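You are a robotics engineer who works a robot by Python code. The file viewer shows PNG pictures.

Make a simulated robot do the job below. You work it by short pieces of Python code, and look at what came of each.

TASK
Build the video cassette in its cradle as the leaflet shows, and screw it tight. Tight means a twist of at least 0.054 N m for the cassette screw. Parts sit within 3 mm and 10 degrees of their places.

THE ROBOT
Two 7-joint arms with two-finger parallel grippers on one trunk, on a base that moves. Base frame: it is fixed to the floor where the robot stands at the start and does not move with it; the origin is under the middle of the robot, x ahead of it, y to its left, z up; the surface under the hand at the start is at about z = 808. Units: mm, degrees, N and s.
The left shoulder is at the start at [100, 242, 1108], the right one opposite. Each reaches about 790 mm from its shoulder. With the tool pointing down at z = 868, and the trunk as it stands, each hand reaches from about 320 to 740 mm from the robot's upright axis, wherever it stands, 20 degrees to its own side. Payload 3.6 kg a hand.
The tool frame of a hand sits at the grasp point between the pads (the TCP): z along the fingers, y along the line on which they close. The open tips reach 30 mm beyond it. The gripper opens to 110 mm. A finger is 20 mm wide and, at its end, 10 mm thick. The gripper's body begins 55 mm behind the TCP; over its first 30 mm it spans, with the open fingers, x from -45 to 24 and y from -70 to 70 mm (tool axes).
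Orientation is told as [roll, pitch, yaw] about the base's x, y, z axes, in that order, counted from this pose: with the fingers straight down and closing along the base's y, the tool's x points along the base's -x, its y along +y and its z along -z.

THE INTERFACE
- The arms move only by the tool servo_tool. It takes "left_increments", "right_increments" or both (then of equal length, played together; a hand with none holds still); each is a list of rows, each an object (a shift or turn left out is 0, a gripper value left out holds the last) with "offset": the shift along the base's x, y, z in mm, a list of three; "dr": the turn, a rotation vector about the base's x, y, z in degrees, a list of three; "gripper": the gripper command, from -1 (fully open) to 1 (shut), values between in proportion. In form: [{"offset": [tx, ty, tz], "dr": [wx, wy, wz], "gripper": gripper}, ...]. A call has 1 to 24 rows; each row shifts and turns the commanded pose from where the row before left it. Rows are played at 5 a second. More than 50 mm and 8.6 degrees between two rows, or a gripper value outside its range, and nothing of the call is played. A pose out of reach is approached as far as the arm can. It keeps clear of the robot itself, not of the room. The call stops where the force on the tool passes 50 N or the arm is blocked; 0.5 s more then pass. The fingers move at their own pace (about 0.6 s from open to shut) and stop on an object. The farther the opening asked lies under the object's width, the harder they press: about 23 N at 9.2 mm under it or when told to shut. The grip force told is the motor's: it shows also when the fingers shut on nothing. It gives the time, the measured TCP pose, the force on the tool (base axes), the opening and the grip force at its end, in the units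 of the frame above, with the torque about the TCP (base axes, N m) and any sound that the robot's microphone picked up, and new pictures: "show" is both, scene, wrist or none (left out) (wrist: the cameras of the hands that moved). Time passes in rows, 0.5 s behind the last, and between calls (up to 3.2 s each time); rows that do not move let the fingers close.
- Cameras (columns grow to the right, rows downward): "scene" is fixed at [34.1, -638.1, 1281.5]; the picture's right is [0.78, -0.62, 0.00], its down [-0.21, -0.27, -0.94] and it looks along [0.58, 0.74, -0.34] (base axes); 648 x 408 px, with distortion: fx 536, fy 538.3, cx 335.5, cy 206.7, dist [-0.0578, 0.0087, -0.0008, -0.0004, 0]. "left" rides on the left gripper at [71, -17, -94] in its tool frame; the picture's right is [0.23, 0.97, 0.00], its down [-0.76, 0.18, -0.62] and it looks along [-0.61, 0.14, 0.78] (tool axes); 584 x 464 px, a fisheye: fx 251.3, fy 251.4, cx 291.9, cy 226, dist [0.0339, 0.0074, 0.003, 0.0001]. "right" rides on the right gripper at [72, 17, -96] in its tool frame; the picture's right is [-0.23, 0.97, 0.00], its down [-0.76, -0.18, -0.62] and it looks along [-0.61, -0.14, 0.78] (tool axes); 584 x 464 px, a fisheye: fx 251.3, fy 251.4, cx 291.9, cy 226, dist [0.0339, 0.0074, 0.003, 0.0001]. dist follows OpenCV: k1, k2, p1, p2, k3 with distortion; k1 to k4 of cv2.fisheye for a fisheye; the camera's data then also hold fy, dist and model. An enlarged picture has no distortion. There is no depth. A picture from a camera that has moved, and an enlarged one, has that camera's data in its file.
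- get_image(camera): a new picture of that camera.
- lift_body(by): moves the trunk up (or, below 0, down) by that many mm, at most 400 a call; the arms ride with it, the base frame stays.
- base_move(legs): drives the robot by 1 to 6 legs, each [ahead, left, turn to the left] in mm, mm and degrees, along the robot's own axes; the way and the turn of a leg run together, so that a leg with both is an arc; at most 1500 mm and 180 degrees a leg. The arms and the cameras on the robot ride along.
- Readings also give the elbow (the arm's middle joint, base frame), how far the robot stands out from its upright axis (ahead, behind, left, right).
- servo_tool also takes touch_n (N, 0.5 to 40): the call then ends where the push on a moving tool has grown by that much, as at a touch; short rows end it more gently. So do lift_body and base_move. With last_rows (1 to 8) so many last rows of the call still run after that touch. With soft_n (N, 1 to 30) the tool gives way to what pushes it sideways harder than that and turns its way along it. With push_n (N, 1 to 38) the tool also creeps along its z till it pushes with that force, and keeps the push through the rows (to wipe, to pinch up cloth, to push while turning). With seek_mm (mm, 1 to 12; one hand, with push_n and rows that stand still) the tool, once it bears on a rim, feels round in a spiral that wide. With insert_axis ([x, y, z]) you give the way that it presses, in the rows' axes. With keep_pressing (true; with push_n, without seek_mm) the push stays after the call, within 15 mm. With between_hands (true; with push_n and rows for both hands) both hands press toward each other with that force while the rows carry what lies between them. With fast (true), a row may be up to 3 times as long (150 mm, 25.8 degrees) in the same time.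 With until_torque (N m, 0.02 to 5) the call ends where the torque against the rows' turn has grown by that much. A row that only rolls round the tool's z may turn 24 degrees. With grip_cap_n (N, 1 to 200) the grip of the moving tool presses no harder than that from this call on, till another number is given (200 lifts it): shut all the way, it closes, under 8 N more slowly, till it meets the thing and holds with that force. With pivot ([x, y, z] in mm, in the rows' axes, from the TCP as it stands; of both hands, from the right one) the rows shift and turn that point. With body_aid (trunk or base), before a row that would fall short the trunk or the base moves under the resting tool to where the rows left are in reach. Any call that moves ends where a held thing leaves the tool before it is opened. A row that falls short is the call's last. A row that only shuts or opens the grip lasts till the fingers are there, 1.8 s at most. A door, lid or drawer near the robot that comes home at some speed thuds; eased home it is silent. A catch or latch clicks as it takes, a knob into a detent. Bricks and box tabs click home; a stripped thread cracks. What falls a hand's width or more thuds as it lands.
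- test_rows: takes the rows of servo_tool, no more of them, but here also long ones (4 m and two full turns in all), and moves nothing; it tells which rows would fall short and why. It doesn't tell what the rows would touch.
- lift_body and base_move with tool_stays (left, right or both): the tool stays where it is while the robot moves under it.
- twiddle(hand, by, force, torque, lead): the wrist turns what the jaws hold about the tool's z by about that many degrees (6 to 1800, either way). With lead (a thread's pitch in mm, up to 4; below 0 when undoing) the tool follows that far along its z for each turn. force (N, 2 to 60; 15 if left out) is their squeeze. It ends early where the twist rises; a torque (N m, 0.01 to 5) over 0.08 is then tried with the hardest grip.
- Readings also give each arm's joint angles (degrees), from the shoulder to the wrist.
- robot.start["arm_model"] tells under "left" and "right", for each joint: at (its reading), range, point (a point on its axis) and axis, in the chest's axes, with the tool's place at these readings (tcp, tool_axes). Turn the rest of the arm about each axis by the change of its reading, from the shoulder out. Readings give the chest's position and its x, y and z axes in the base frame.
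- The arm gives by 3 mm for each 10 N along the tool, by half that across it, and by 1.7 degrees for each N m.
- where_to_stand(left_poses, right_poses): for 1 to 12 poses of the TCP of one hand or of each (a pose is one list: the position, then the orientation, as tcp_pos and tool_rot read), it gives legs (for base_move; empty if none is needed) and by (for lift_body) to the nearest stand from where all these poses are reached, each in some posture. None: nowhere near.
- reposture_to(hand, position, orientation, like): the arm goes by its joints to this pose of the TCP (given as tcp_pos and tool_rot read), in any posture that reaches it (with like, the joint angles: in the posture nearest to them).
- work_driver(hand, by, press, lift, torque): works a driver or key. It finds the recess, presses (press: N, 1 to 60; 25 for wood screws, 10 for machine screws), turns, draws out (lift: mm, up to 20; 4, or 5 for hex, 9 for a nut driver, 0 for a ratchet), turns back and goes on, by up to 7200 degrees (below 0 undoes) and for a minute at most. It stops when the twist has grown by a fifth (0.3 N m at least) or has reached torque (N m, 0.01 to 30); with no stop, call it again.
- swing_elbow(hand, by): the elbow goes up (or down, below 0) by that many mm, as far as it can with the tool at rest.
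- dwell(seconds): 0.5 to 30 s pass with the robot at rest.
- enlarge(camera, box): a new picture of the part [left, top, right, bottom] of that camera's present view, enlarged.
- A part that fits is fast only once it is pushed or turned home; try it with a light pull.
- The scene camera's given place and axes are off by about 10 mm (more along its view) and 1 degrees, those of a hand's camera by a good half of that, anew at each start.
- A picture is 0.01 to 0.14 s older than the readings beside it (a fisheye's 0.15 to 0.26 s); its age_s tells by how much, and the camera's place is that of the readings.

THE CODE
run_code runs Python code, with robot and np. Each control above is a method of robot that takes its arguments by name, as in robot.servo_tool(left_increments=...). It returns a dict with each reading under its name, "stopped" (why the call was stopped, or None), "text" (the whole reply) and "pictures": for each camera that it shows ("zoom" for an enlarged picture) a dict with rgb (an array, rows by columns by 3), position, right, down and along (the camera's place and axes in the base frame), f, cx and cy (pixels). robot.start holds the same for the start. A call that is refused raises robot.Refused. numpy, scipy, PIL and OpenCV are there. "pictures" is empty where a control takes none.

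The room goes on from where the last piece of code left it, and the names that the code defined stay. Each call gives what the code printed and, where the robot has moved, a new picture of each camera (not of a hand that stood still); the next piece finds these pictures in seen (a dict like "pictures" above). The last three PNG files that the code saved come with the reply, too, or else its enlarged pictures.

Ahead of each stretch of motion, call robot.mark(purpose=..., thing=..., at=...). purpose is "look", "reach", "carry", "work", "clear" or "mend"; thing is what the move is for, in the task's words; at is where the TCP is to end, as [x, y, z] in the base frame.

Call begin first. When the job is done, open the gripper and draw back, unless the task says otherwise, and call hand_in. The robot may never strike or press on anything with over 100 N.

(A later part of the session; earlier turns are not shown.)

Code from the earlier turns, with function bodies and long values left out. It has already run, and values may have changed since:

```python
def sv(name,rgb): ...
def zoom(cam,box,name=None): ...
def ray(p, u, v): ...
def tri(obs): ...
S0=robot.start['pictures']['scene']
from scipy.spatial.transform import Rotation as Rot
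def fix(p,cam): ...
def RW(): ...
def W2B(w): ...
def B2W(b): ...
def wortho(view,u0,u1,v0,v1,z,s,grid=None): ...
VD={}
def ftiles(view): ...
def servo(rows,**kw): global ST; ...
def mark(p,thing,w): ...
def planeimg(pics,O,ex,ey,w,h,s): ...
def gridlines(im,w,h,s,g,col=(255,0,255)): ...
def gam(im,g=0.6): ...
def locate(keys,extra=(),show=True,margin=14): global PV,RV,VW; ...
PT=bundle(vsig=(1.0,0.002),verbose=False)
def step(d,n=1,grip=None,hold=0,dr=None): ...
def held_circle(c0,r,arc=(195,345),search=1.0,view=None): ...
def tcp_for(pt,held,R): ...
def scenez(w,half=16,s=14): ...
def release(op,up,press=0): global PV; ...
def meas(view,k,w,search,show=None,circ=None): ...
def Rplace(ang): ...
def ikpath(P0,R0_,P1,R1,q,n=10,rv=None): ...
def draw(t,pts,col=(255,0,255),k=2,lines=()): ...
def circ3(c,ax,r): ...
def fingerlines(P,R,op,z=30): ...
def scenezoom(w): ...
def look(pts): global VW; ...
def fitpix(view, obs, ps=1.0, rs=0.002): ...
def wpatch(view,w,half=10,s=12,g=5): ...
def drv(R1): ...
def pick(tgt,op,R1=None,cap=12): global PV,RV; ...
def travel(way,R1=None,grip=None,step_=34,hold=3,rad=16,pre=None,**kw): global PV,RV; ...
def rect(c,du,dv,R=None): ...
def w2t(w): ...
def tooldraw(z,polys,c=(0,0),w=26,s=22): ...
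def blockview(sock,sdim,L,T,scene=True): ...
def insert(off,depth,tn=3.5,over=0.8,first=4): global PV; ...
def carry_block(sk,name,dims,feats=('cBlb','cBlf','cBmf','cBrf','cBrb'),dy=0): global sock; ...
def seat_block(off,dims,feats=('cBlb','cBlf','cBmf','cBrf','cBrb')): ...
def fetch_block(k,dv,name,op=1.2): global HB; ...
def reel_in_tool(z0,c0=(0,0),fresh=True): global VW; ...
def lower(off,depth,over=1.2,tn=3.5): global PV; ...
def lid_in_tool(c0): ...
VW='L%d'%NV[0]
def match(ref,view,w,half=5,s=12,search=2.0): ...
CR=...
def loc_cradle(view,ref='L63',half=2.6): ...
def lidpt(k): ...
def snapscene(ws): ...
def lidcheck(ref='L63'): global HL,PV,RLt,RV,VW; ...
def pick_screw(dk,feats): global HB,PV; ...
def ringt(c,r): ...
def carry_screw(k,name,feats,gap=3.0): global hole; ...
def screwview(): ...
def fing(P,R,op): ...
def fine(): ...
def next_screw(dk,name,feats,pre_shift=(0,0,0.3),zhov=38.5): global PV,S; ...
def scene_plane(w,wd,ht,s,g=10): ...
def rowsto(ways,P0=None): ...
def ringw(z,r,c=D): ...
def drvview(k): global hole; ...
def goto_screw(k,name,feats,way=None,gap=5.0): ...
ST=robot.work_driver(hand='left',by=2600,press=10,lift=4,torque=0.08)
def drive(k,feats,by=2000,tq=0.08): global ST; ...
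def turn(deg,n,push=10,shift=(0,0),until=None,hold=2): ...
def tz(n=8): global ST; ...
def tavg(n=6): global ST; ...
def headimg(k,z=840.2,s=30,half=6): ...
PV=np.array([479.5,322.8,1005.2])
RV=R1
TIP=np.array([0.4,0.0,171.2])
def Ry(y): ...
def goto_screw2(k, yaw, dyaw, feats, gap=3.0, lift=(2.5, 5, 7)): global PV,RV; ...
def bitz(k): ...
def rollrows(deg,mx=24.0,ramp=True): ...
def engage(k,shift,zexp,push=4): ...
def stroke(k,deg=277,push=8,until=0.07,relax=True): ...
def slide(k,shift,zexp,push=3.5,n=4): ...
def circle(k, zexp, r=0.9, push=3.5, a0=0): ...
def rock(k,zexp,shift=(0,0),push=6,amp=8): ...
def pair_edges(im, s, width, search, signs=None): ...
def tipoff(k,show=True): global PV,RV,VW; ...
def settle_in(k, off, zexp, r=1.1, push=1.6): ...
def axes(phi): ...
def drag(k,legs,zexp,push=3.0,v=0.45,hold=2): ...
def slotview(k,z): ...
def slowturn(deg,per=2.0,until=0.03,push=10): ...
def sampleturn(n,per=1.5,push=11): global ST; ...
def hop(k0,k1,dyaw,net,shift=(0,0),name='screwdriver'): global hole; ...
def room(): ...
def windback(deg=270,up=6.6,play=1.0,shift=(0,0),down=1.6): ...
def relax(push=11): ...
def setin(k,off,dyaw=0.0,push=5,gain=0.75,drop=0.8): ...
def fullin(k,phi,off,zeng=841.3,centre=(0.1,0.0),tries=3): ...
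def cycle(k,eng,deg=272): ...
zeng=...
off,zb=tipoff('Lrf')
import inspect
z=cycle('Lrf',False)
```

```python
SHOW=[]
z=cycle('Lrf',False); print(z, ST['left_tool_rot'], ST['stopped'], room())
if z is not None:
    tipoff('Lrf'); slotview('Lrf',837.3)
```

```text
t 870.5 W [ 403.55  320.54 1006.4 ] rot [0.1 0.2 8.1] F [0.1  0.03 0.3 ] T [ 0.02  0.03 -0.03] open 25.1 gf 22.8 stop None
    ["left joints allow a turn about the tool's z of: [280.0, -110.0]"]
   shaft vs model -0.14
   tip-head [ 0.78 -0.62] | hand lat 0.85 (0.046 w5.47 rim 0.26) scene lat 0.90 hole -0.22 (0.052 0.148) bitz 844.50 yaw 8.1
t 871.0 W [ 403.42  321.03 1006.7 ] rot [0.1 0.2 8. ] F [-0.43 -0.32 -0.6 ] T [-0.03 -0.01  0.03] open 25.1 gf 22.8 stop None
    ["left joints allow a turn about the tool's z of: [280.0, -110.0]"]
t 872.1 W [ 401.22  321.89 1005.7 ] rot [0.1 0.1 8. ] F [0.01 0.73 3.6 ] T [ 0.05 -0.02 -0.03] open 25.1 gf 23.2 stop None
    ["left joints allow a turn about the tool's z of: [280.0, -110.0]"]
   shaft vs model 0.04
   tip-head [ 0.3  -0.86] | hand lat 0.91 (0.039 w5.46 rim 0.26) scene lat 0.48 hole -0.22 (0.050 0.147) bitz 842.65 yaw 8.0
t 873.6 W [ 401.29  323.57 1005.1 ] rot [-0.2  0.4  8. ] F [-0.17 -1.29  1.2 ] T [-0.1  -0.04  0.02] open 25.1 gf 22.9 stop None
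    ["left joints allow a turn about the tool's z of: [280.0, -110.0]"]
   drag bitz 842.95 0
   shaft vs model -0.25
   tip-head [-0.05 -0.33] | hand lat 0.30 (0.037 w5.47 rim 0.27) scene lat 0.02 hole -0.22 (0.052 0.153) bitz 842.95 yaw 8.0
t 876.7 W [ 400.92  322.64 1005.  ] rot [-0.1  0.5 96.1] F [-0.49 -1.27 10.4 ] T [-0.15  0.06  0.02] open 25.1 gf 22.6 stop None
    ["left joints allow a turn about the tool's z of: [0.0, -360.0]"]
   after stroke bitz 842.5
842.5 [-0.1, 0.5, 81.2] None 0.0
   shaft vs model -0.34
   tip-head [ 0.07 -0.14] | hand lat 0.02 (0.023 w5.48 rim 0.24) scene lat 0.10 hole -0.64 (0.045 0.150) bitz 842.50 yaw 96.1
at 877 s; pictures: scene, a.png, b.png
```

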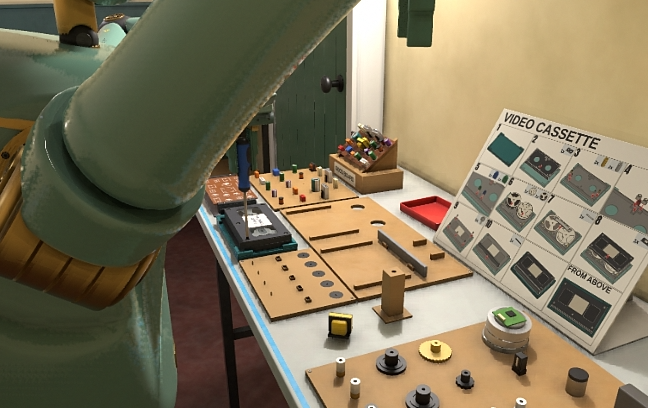

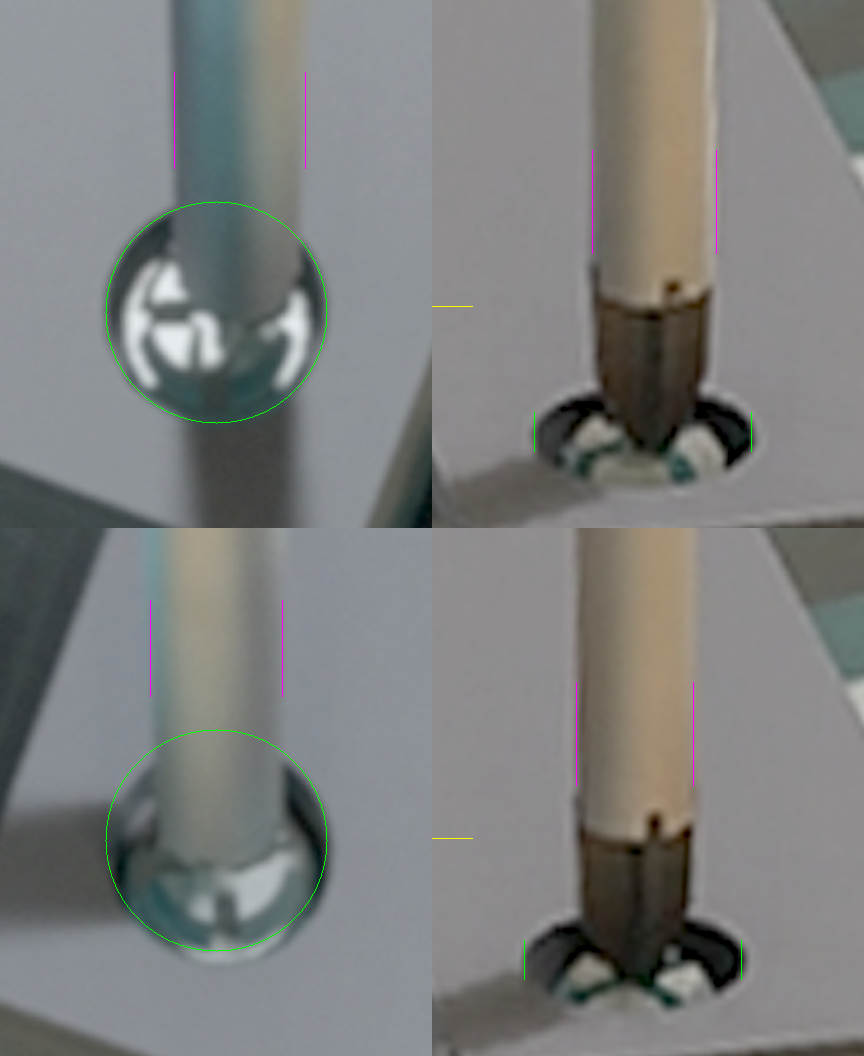

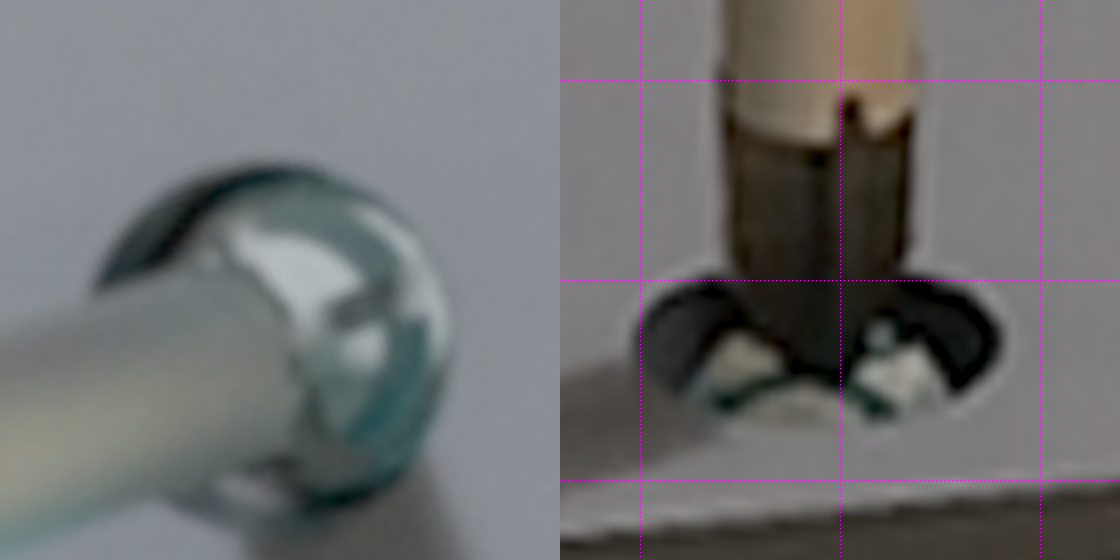

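```python
SHOW=[]
windback(deg=289,up=6.8,play=0,down=1.4)
off,zb=tipoff('Lrf'); slotview('Lrf',837.0)
```

```text
t 880.5 W [ 400.53  324.09 1006.2 ] rot [ 0.   0.3 25. ] F [ 0.06  0.95 -0.7 ] T [-0.04  0.03  0.01] open 25.1 gf 23.5 stop None
    ["left joints allow a turn about the tool's z of: [290.0, -90.0]"]
   shaft vs model -0.35
   tip-head [0.49 0.17] | hand lat 0.15 (0.051 w5.48 rim 0.25) scene lat 0.44 hole -0.60 (0.043 0.120) bitz 845.00 yaw 25.0
at 880 s; pictures: scene, left, a.png, b.png
```

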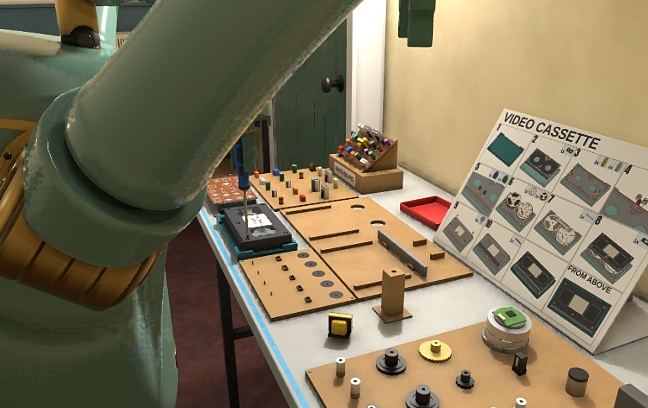

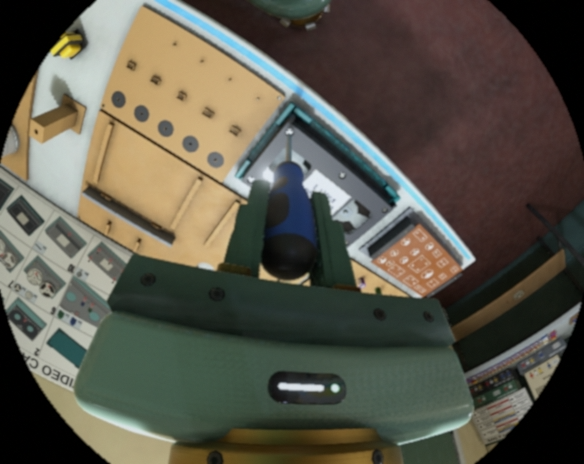

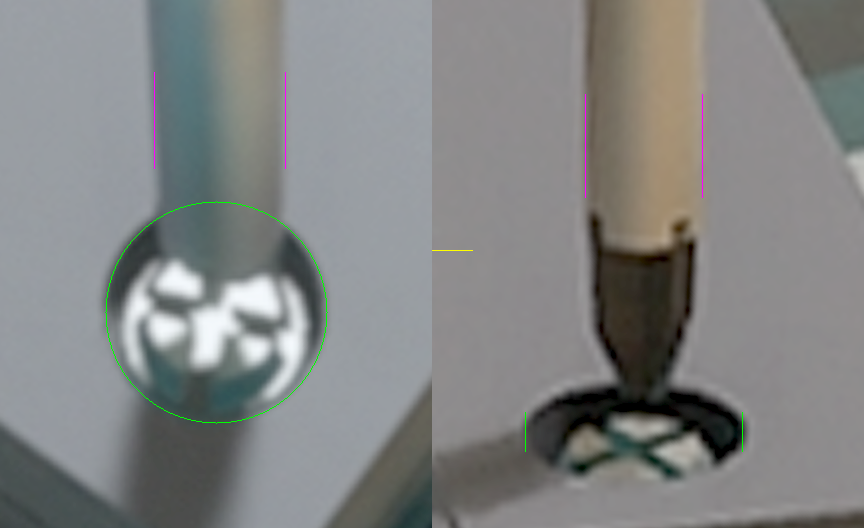

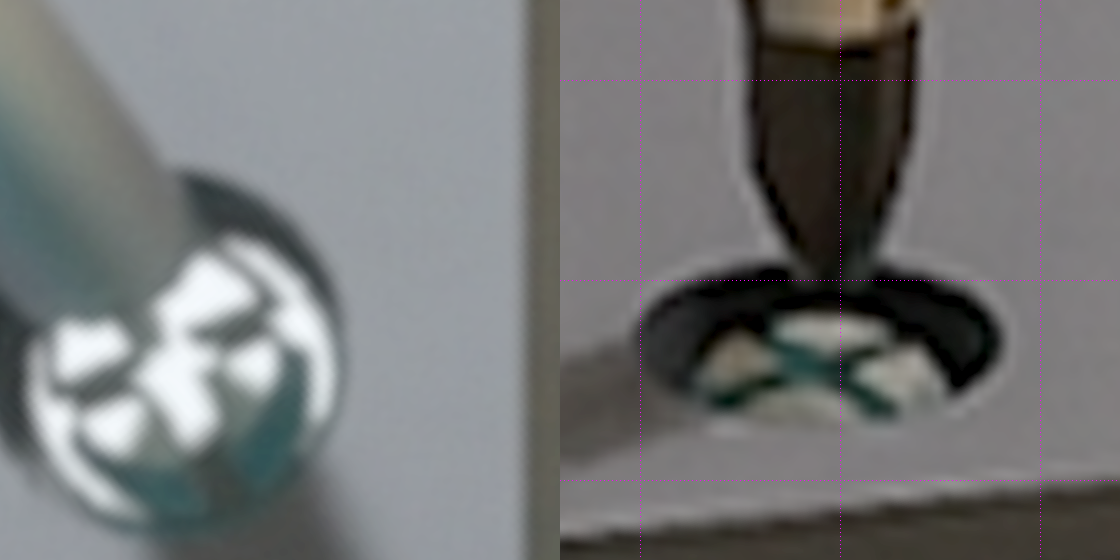

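```python
SHOW=[]
ok=fullin('Lrf',22.5,off); print(ok)
```

```text
t 881.6 W [ 401.82  322.77 1003.9 ] rot [ 0.  -0.1 25. ] F [0.18 0.88 4.  ] T [ 0.07 -0.12 -0.03] open 25.1 gf 23.3 stop None
    ["left joints allow a turn about the tool's z of: [290.0, -90.0]"]
   shaft vs model -0.10
   tip-head [1.18 0.97] | hand lat -0.04 (0.063 w5.47 rim 0.25) scene lat 0.94 hole -0.64 (0.051 0.148) bitz 843.10 yaw 25.0
   drag [-1.25 -1.26] pre [-0.67 -0.42]
t 883.8 W [ 401.14  322.18 1003.9 ] rot [-0.1  0.  25. ] F [0.14 0.24 1.8 ] T [ 0.05 -0.07  0.02] open 25.1 gf 22.9 stop None
    ["left joints allow a turn about the tool's z of: [290.0, -90.0]"]
   drag bitz 842.65 840.0
   shaft vs model -0.14
   tip-head [-0.53  0.09] | hand lat -0.39 (0.058 w5.46 rim 0.24) scene lat -0.54 hole -0.62 (0.042 0.150) bitz 842.65 yaw 25.0
   drag [1.9  0.01] pre [-0.41 -0.29]
t 886.0 W [ 401.5   321.24 1003.6 ] rot [ 0.1  0.3 25.1] F [-0.35  0.94 -0.8 ] T [0.06 0.07 0.02] open 25.1 gf 22.6 stop None
    ["left joints allow a turn about the tool's z of: [290.0, -90.0]"]
   drag bitz 841.75 840.0
   shaft vs model -0.12
   tip-head [ 0.24 -0.12] | hand lat 0.24 (0.057 w5.47 rim 0.23) scene lat 0.26 hole -0.22 (0.045 0.144) bitz 841.75 yaw 24.9
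   drag [-1.19  1.03] pre [ 0.4  -0.38]
t 888.0 W [ 401.53  322.28 1002.2 ] rot [-0.2  0.1 24.9] F [ 0.5 -0.7  3.6] T [-0.08 -0.08  0.  ] open 25.1 gf 23.0 stop None
    ["left joints allow a turn about the tool's z of: [290.0, -90.0]"]
   drag bitz 840.2 840.0
True
at 888 s; pictures: scene, left, a.png
```

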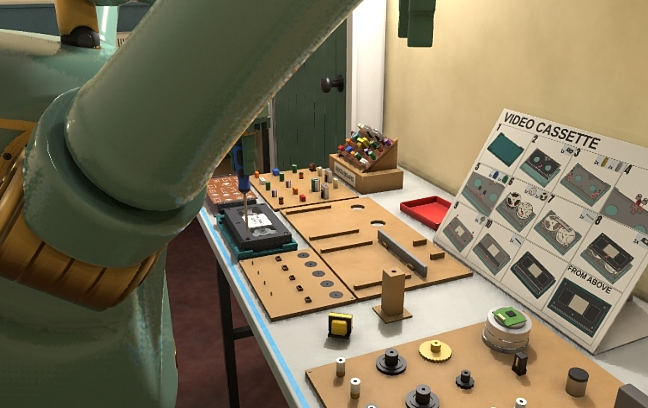

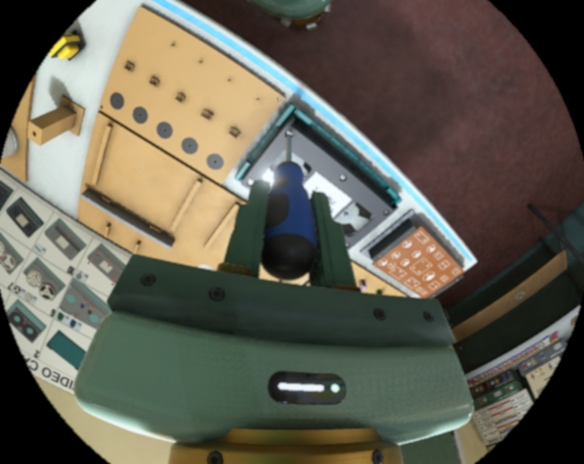

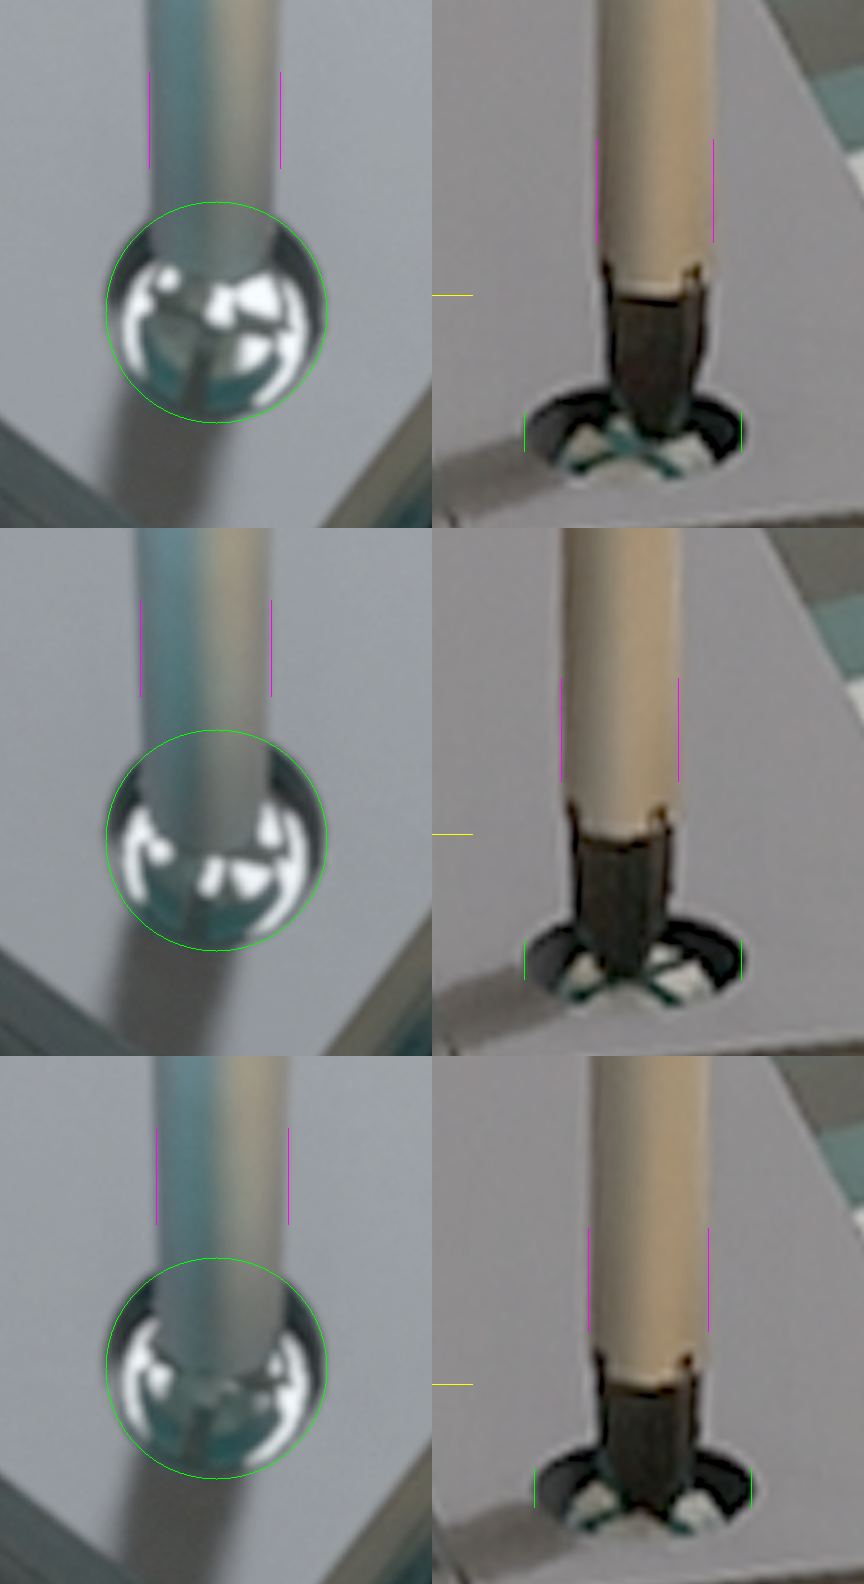

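```python
SHOW=[]
relax(11)
s,dy=slowturn(140,per=7,until=0.065,push=11)
m=sampleturn(8,per=2.5); print(bitz('Lrf'))
```

```text
t 888.9 W [ 401.57  322.91 1002.7 ] rot [ 0.1  0.1 24.8] F [-0.15  0.58 10.4 ] T [-0.01  0.02 -0.03] open 25.1 gf 22.8 stop None
    ["left joints allow a turn about the tool's z of: [290.0, -90.0]"]
t 893.7 W [ 399.82  322.86 1001.4 ] rot [   0.3    0.3 -114.6] F [ 1.08  1.01 12.5 ] T [ 0.09 -0.07  0.01] open 25.1 gf 22.9 stop None
    ["left joints allow a turn about the tool's z of: [150.0, -230.0]"]
   turned 139.4 in 4.8 s, Tz 0.01
   Tz [0.04, 0.05, 0.03, 0.06, 0.06, 0.02, 0.0, 0.09] mean 0.044 +- 0.007 t 898.8 [130.0, -250.0]
839.9
at 899 s; pictures: scene, left, 2088_zoom.png
```

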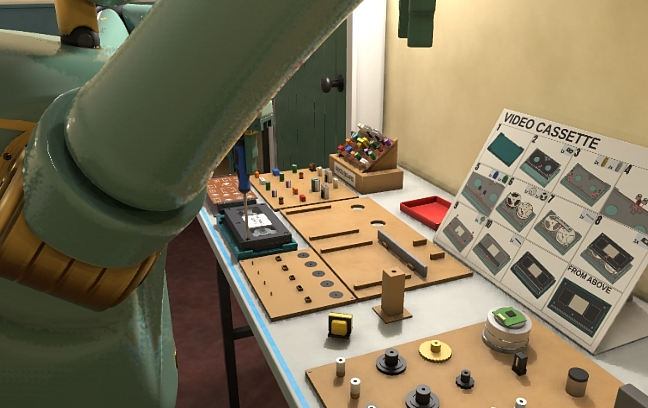

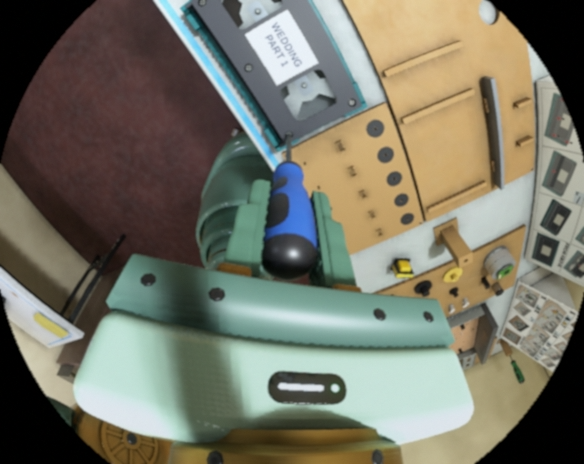

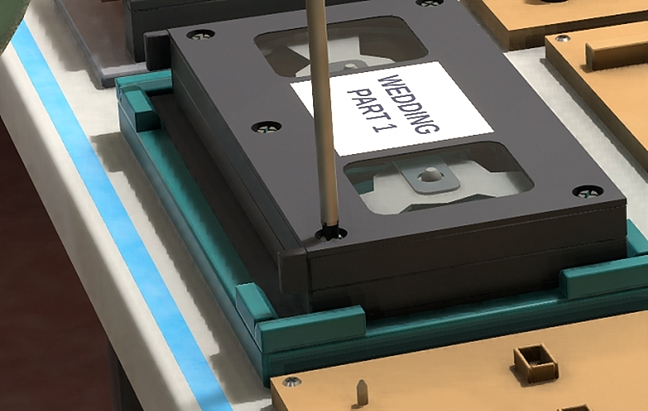

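```python
m=sampleturn(10,per=4.0)
```

```text
Tz [0.09, 0.09, 0.09, 0.07, 0.0, 0.05, 0.09, 0.06, 0.07, 0.1] mean 0.071 +- 0.006 t 905.7 [90.0, -290.0]
at 906 s; pictures: scene, left
```

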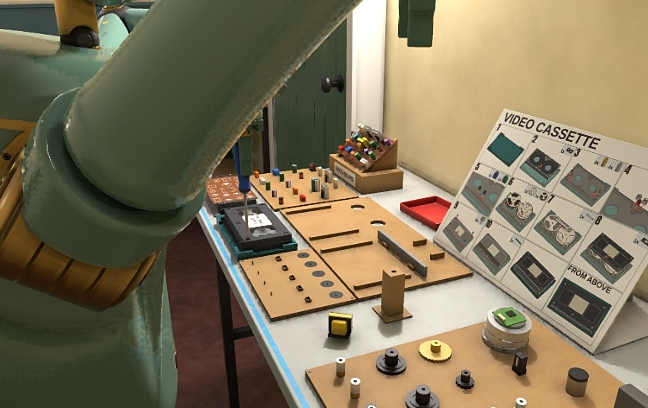

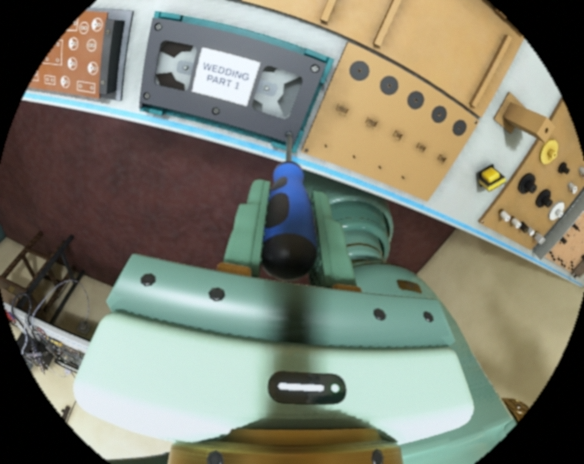

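```python
m=sampleturn(7,per=1.5); print(bitz('Lrf'), ST['left_tool_rot'], ST['left_torque'])
```

```text
Tz [0.1, 0.1, 0.1, 0.1, 0.12, 0.14, 0.11] mean 0.110 +- 0.008 t 910.6 [80.0, -300.0]
839.95 [-0.3, 0.3, 159.8] [0.03, -0.08, 0.11]
at 911 s; pictures: scene, left, 2108_zoom.png
```

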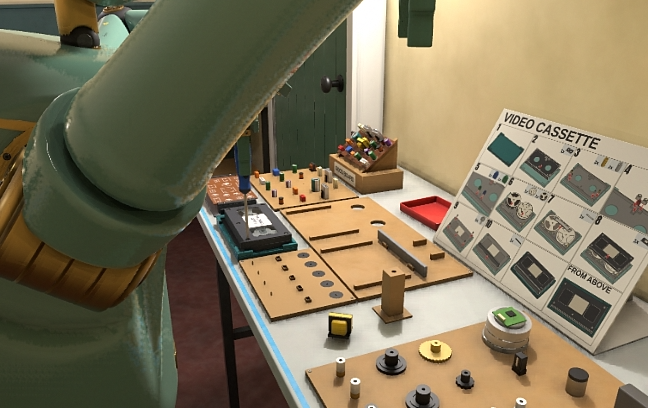

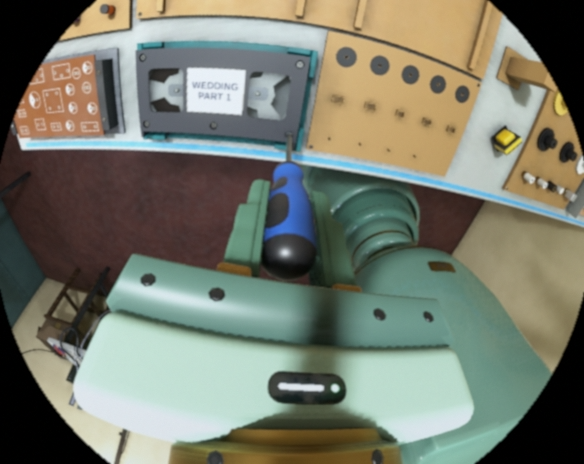

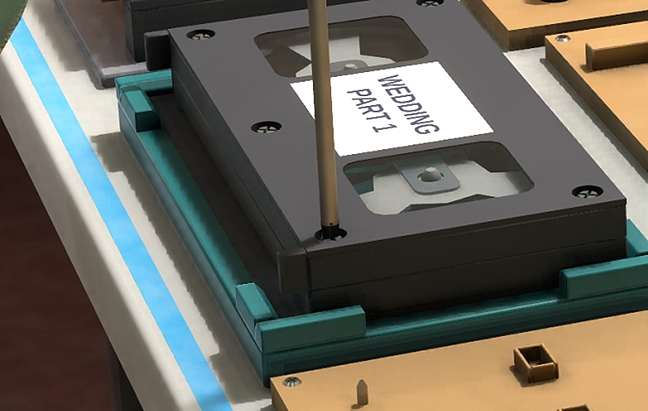

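```python
SHOW=[]
y=ST['left_tool_rot'][2]+14.9
T=np.array(ST['left_torque']); pre=B2W([T[1]/0.171,-T[0]/0.171,0])[:2]; print('pre',pre)
hop('Lrf','Lrb',239.3-y,8.3,shift=(-pre[0]*0.5,-pre[1]*0.5))
off,zb=tipoff('Lrb'); slotview('Lrb',837.0)
```

```text
pre [-0.41 -0.29]
t 913.5 W [ 479.33  323.53 1005.7 ] rot [   0.    0. -121.] F [ 0.   0.  -0.5] T [-0.01  0.04 -0.02] open 25.6 gf 23.0 stop None
    ["left joints allow a turn about the tool's z of: [140.0, -240.0]"]
   shaft vs model -0.68
   tip-head [ 72.74 226.33] | hand lat 2.73 (0.002 w5.47 rim 0.05) scene lat 3.06 hole 0.70 (0.019 0.017) bitz 841.20 yaw -121.0
at 914 s; pictures: scene, left, a.png, b.png
```

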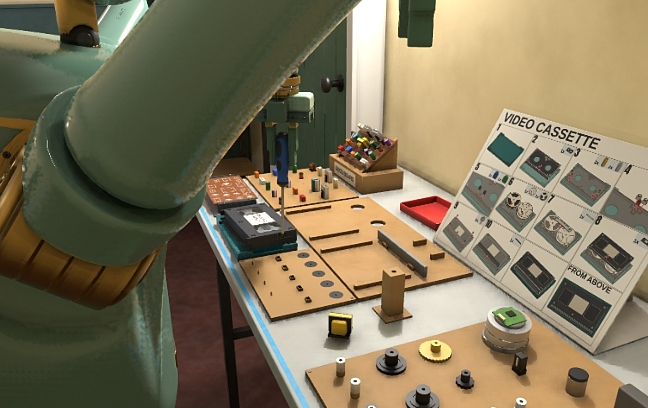

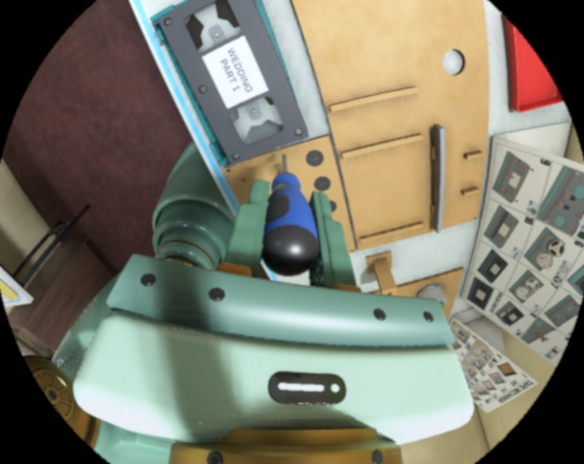

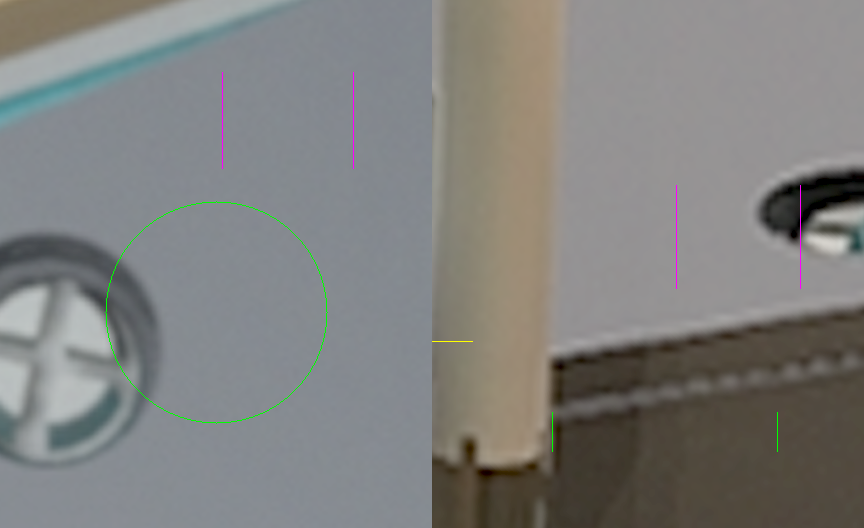

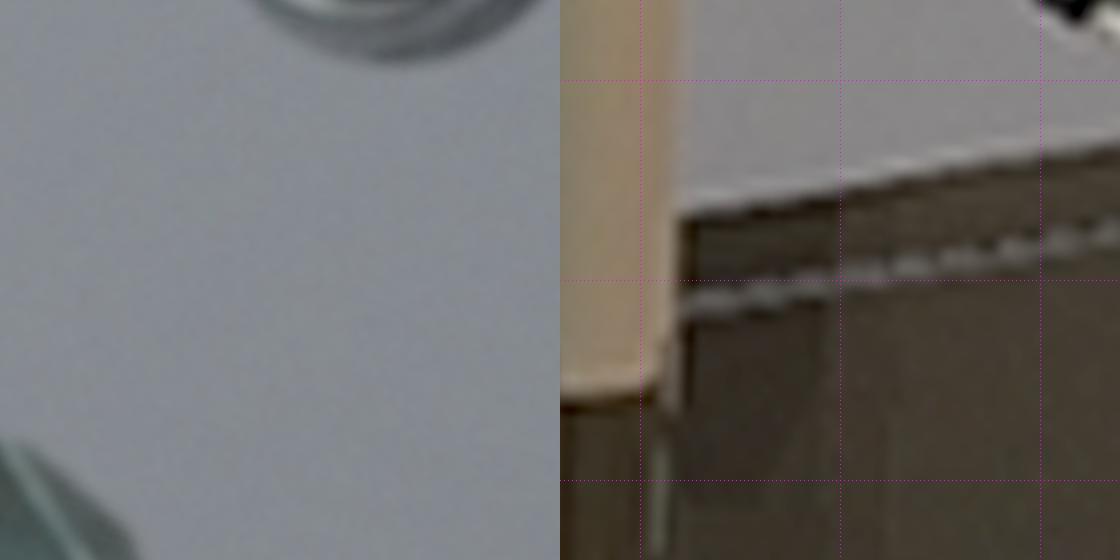

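```python
print(ST['text'])
p=robot.enlarge(camera='scene',box=[200,185,320,261])['pictures']['zoom']; sv('a.png',gam(p['rgb'],0.7))
p=robot.enlarge(camera='left',box=[140,0,380,190])['pictures']['zoom']; sv('b.png',gam(p['rgb'],0.7))
p=robot.enlarge(camera='scene',box=[235,205,310,255])['pictures']['zoom']; sv('c.png',gam(p['rgb'],0.7))
```

```text
time: 913.5
left_tcp_pos: [546.4, 189.4, 1005.7]
left_tool_rot: [0.0, 0.0, -135.9]
left_ft_force: [0.0, 0.0, -0.5]
left_mean force: [0.03, -0.03, -0.72]
left_torque: [0.0, 0.04, -0.02]
left_opening: 25.6
left_finger_force: 23.0
left_joint angles: [-17.9, 124.2, 31.0, 124.0, 138.0, -85.0, -48.9]
left_elbow: [392.7, 422.2, 1276.9]
right_tcp_pos: [417.7, -258.0, 1259.6]
right_tool_rot: [0.0, 0.1, -40.2]
right_ft_force: [0.4, 0.6, -0.1]
right_mean force: [-0.16, -0.08, -0.27]
right_torque: [0.04, -0.02, 0.0]
right_opening: 110.2
right_finger_force: 0.1
right_joint angles: [155.4, 33.7, -100.4, 93.4, -95.3, 136.5, -143.2]
right_elbow: [220.5, -443.7, 1345.7]
left joints allow a turn about the tool's z of: [140.0, -240.0]
trunk travel left (down, up): [-242.0, 521.0]
robot x, y, heading: [69.1, -6.6, -14.6]
stands out: [474.0, 327.0, 570.0, 461.0]
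chest position: [140.7, -19.2, 1129.9]
chest axes: [[0.9474, -0.2472, -0.2033], [0.2524, 0.9676, -0.0001], [0.1968, -0.0512, 0.9791]]
at 914 s; pictures: a.png, b.png, c.png
```

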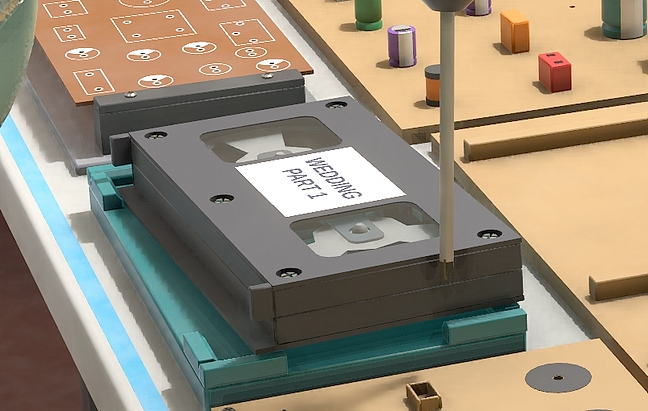

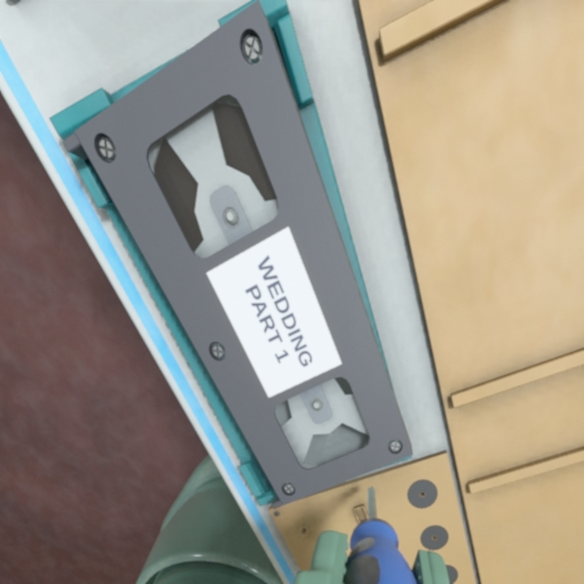

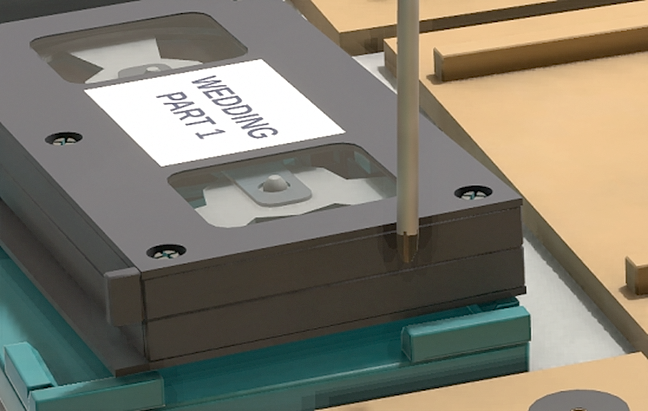

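```python
f=fix(S0,'scene')
ex=[PT[k]+[0,0,3] for k in ['tLrb','tLrf','tLmf','tLlf','tLlb']]+[np.array(v) for v in CR.values()]+[np.array([440,360,840.]),np.array([440,450,840.]),np.array([497,305,819.]),np.array([377,305,819.])]
locate(['d1','d2','d3','bs1','bs3'],extra=ex,margin=25)
sv('a.png',gam(wortho(VW,360,520,280,530,841,4.5,grid=10),0.7))
sv('b.png',gam(wortho(VW,360,520,280,530,819.3,4.5,grid=10),0.7))
```

```text
L231 vis [ 479.06  323.78 1005.69] [  -0.11    0.04 -120.87] | reading-vis [ 0.27 -0.25  0.01] | cam corr [-0.44  1.25 -0.61] [0.13 0.05 0.11] {'d1': 1.1, 'd2': 0.1, 'd3': 0.2, 'bs1': 1.0}
at 914 s; pictures: m.png, a.png, b.png
```

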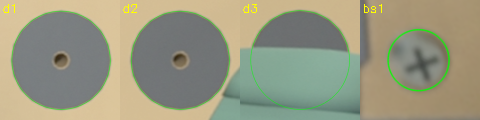

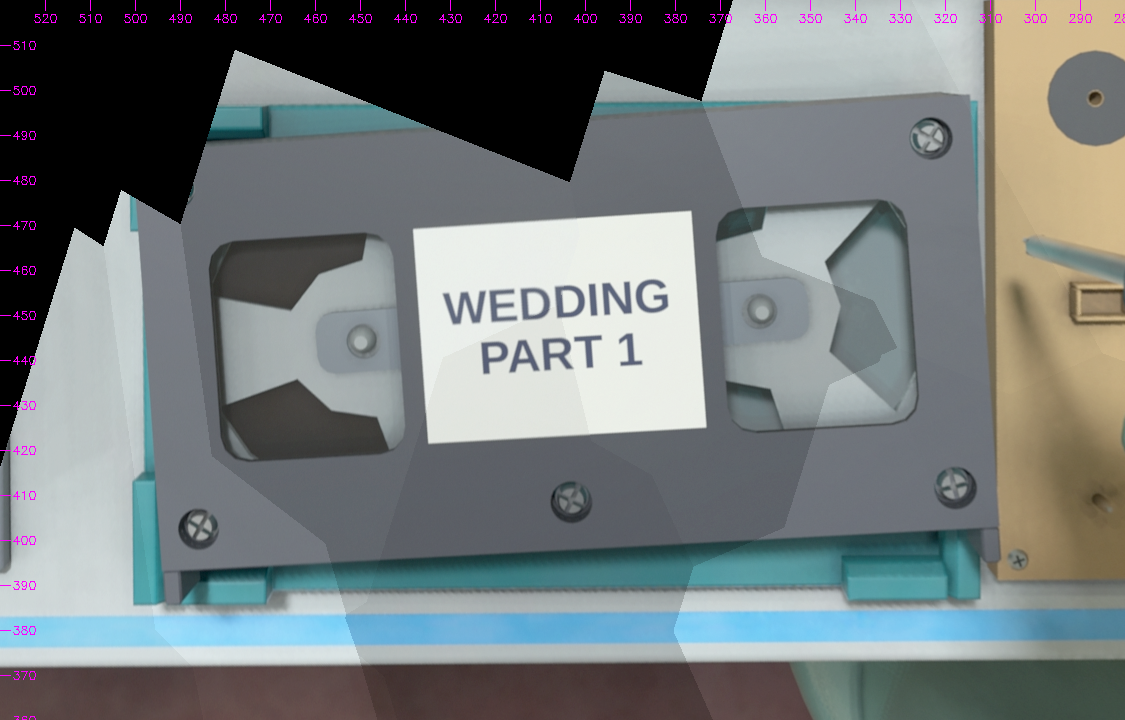

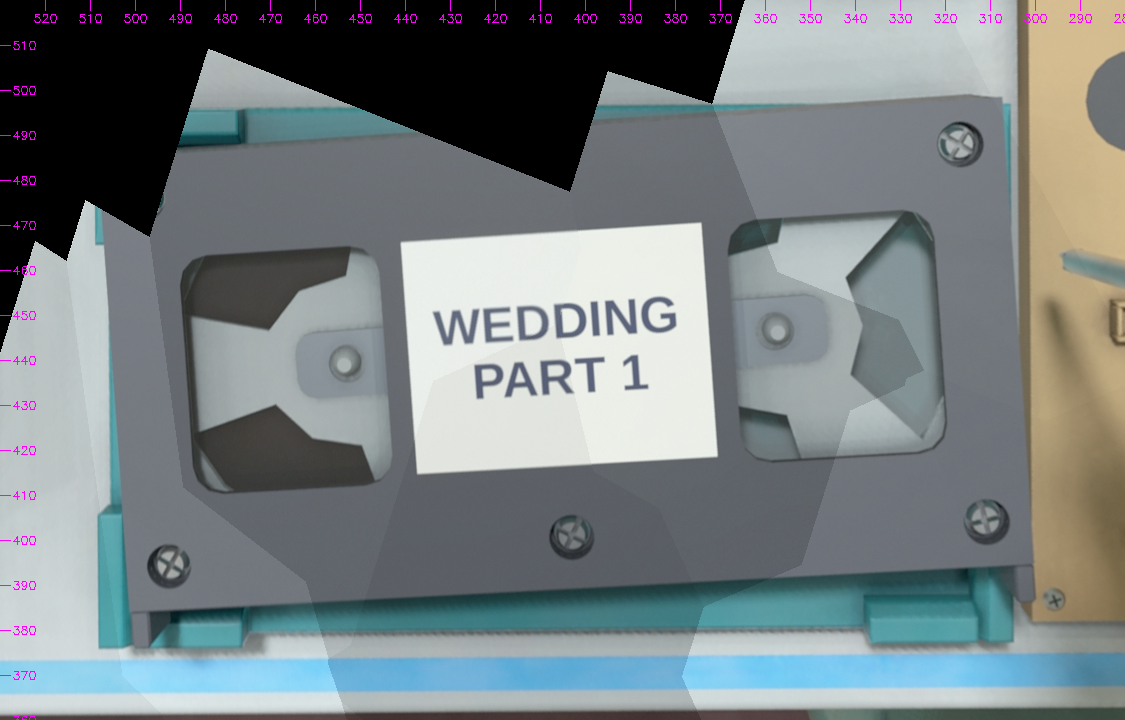

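```python
guess={'tLlf':(403,486,838),'tLmf':(409,403,841),'tLrf':(412,318,845),'tLrb':(489.5,323.3,845),'tLlb':(479,491,838)}
ims=[];ims2=[]; SZ={}
for k,g in guess.items():
    g=np.array(g,float); t=scenezoom(g); SZ[k]=t
    ims.append(gridlines(gam(planeimg([t],W2B(g),W2B([0,-1,0]),W2B([-1,0,0]),20,20,12),0.7),20,20,12,5))
    ims2.append(gridlines(gam(planeimg(ftiles(VW),W2B(g),W2B([0,-1,0]),W2B([-1,0,0]),20,20,12),0.7),20,20,12,5))
sv('a.png',np.vstack([np.hstack(ims),np.hstack(ims2)]))
```

```text
at 914 s; pictures: a.png
```

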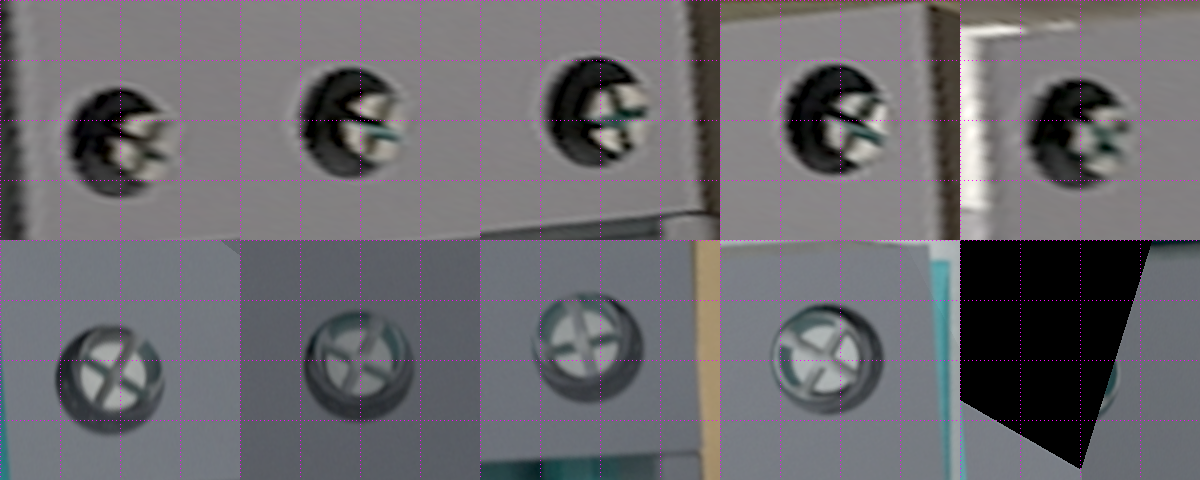

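```python
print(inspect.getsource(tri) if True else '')
zl=fix(zoom('left',[240,130,340,210]),'left'); sv('a.png',gam(zl['rgb'],0.7))
zs=fix(zoom('scene',[235,170,331,232]),'scene'); sv('b.png',gam(zs['rgb'],0.7))
zs2=fix(zoom('scene',[203,105,363,205]),'scene'); sv('c.png',gam(zs2['rgb'],0.7))
print(zl['rgb'].shape,zs['rgb'].shape, B2W(zl['position']),B2W(zs['position']))
```

```text
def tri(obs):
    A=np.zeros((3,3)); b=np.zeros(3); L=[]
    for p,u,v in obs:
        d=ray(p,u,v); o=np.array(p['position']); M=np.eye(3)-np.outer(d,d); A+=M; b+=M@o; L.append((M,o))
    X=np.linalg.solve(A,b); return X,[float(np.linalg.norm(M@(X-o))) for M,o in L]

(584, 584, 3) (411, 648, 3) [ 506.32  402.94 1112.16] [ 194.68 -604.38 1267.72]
at 914 s; pictures: a.png, b.png, c.png
```

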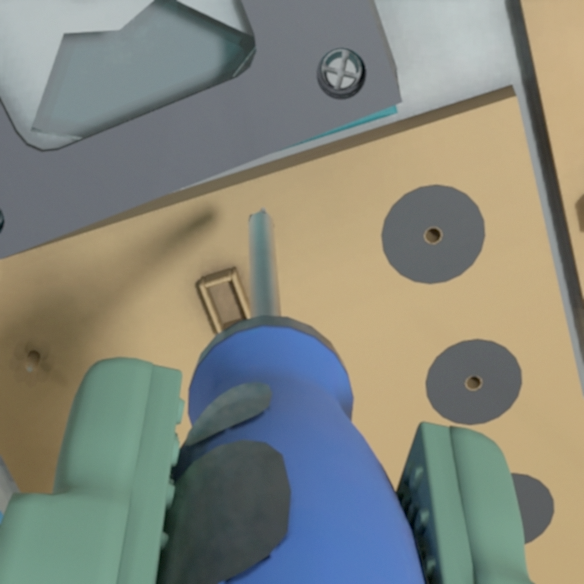

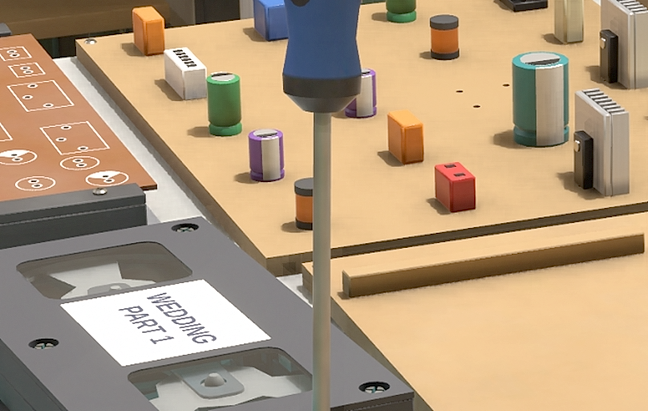

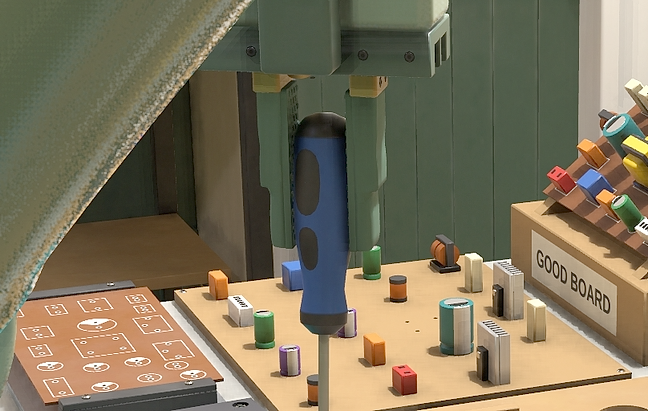

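```python
zs3=fix(zoom('scene',[235,205,310,255]),'scene'); sv('c.png',gam(zs3['rgb'],0.7))
zl2=fix(zoom('left',[245,195,335,285]),'left')
def ray2t(p,u,v): 
    o=np.array(p['position']); return o,ray(p,u,v)
# hand-camera pose corrected by the last locate
def fixv(t,view):
    e=VD[view]; q=dict(t); Rr=Rot.from_rotvec(e[3:]).as_matrix(); q['position']=np.array(t['position'])+e[:3]
    for k in('right','down','along'): q[k]=Rr@np.array(t[k])
    return q
zlv=fixv(zl,VW)
X,e=tri([(zlv,260,219),(zs3,407,232)]); J=B2W(X); print('junction',J,e,'tool',w2t(J))
def drvmodel(tip,ax):
    ax=np.array(ax,float); ax/=np.linalg.norm(ax); e1=np.cross(ax,[0,1,0]); e1/=np.linalg.norm(e1); e2=np.cross(ax,e1); th=np.linspace(0,2*np.pi,41)
    return [np.array(tip)-ax*s+r*(np.cos(th)[:,None]*e1+np.sin(th)[:,None]*e2) for s,r in RINGS]
print(TIP)
```

```text
junction [466.49 302.87 847.05] [0.006409047726845162, 0.0064090477269198335] tool [-24.52   0.26 158.62]
[  0.4   0.  171.2]
at 914 s; pictures: c.png
```

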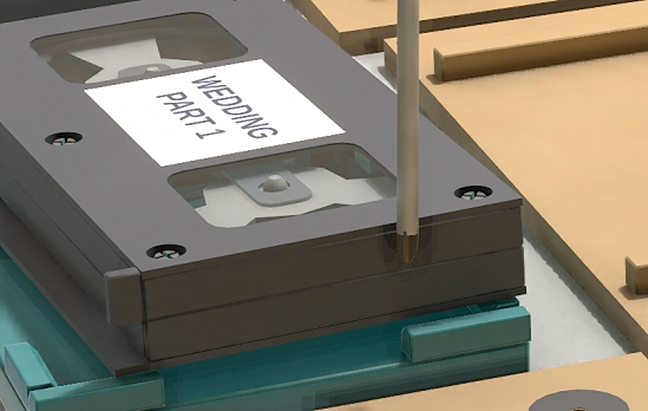

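```python
zl2v=fixv(zl2,VW)
def t2w(p): return PV+B2W(np.array(p)@RV.T)
def ringsw(Jt,ang,spec,ay=0):
    a=np.radians(ang); ax=np.array([np.sin(a),np.sin(np.radians(ay)),np.cos(a)]); e1=np.array([np.cos(a),0,-np.sin(a)]); e2=np.cross(ax,e1); th=np.linspace(0,2*np.pi,41)
    return [t2w(np.array(Jt)-ax*s+r*(np.cos(th)[:,None]*e1+np.sin(th)[:,None]*e2)) for s,r in spec]
Jt=w2t(J)
spec=[(0,2.5),(40,2.5),(88.5,8.0),(93.5,11.5),(97,11.5),(186,12.5)]
for ang in (-9.0,):
    L=ringsw(Jt,ang,spec)
    sv('a.png',np.hstack([draw(zlv,[],k=1,lines=L),draw(zl2v,[],k=1,lines=L)]))
    sv('b.png',np.vstack([draw(zs,[],k=2,lines=L),draw(zs2,[],k=2,lines=L)]))
```

```text
at 914 s; pictures: a.png, b.png
```

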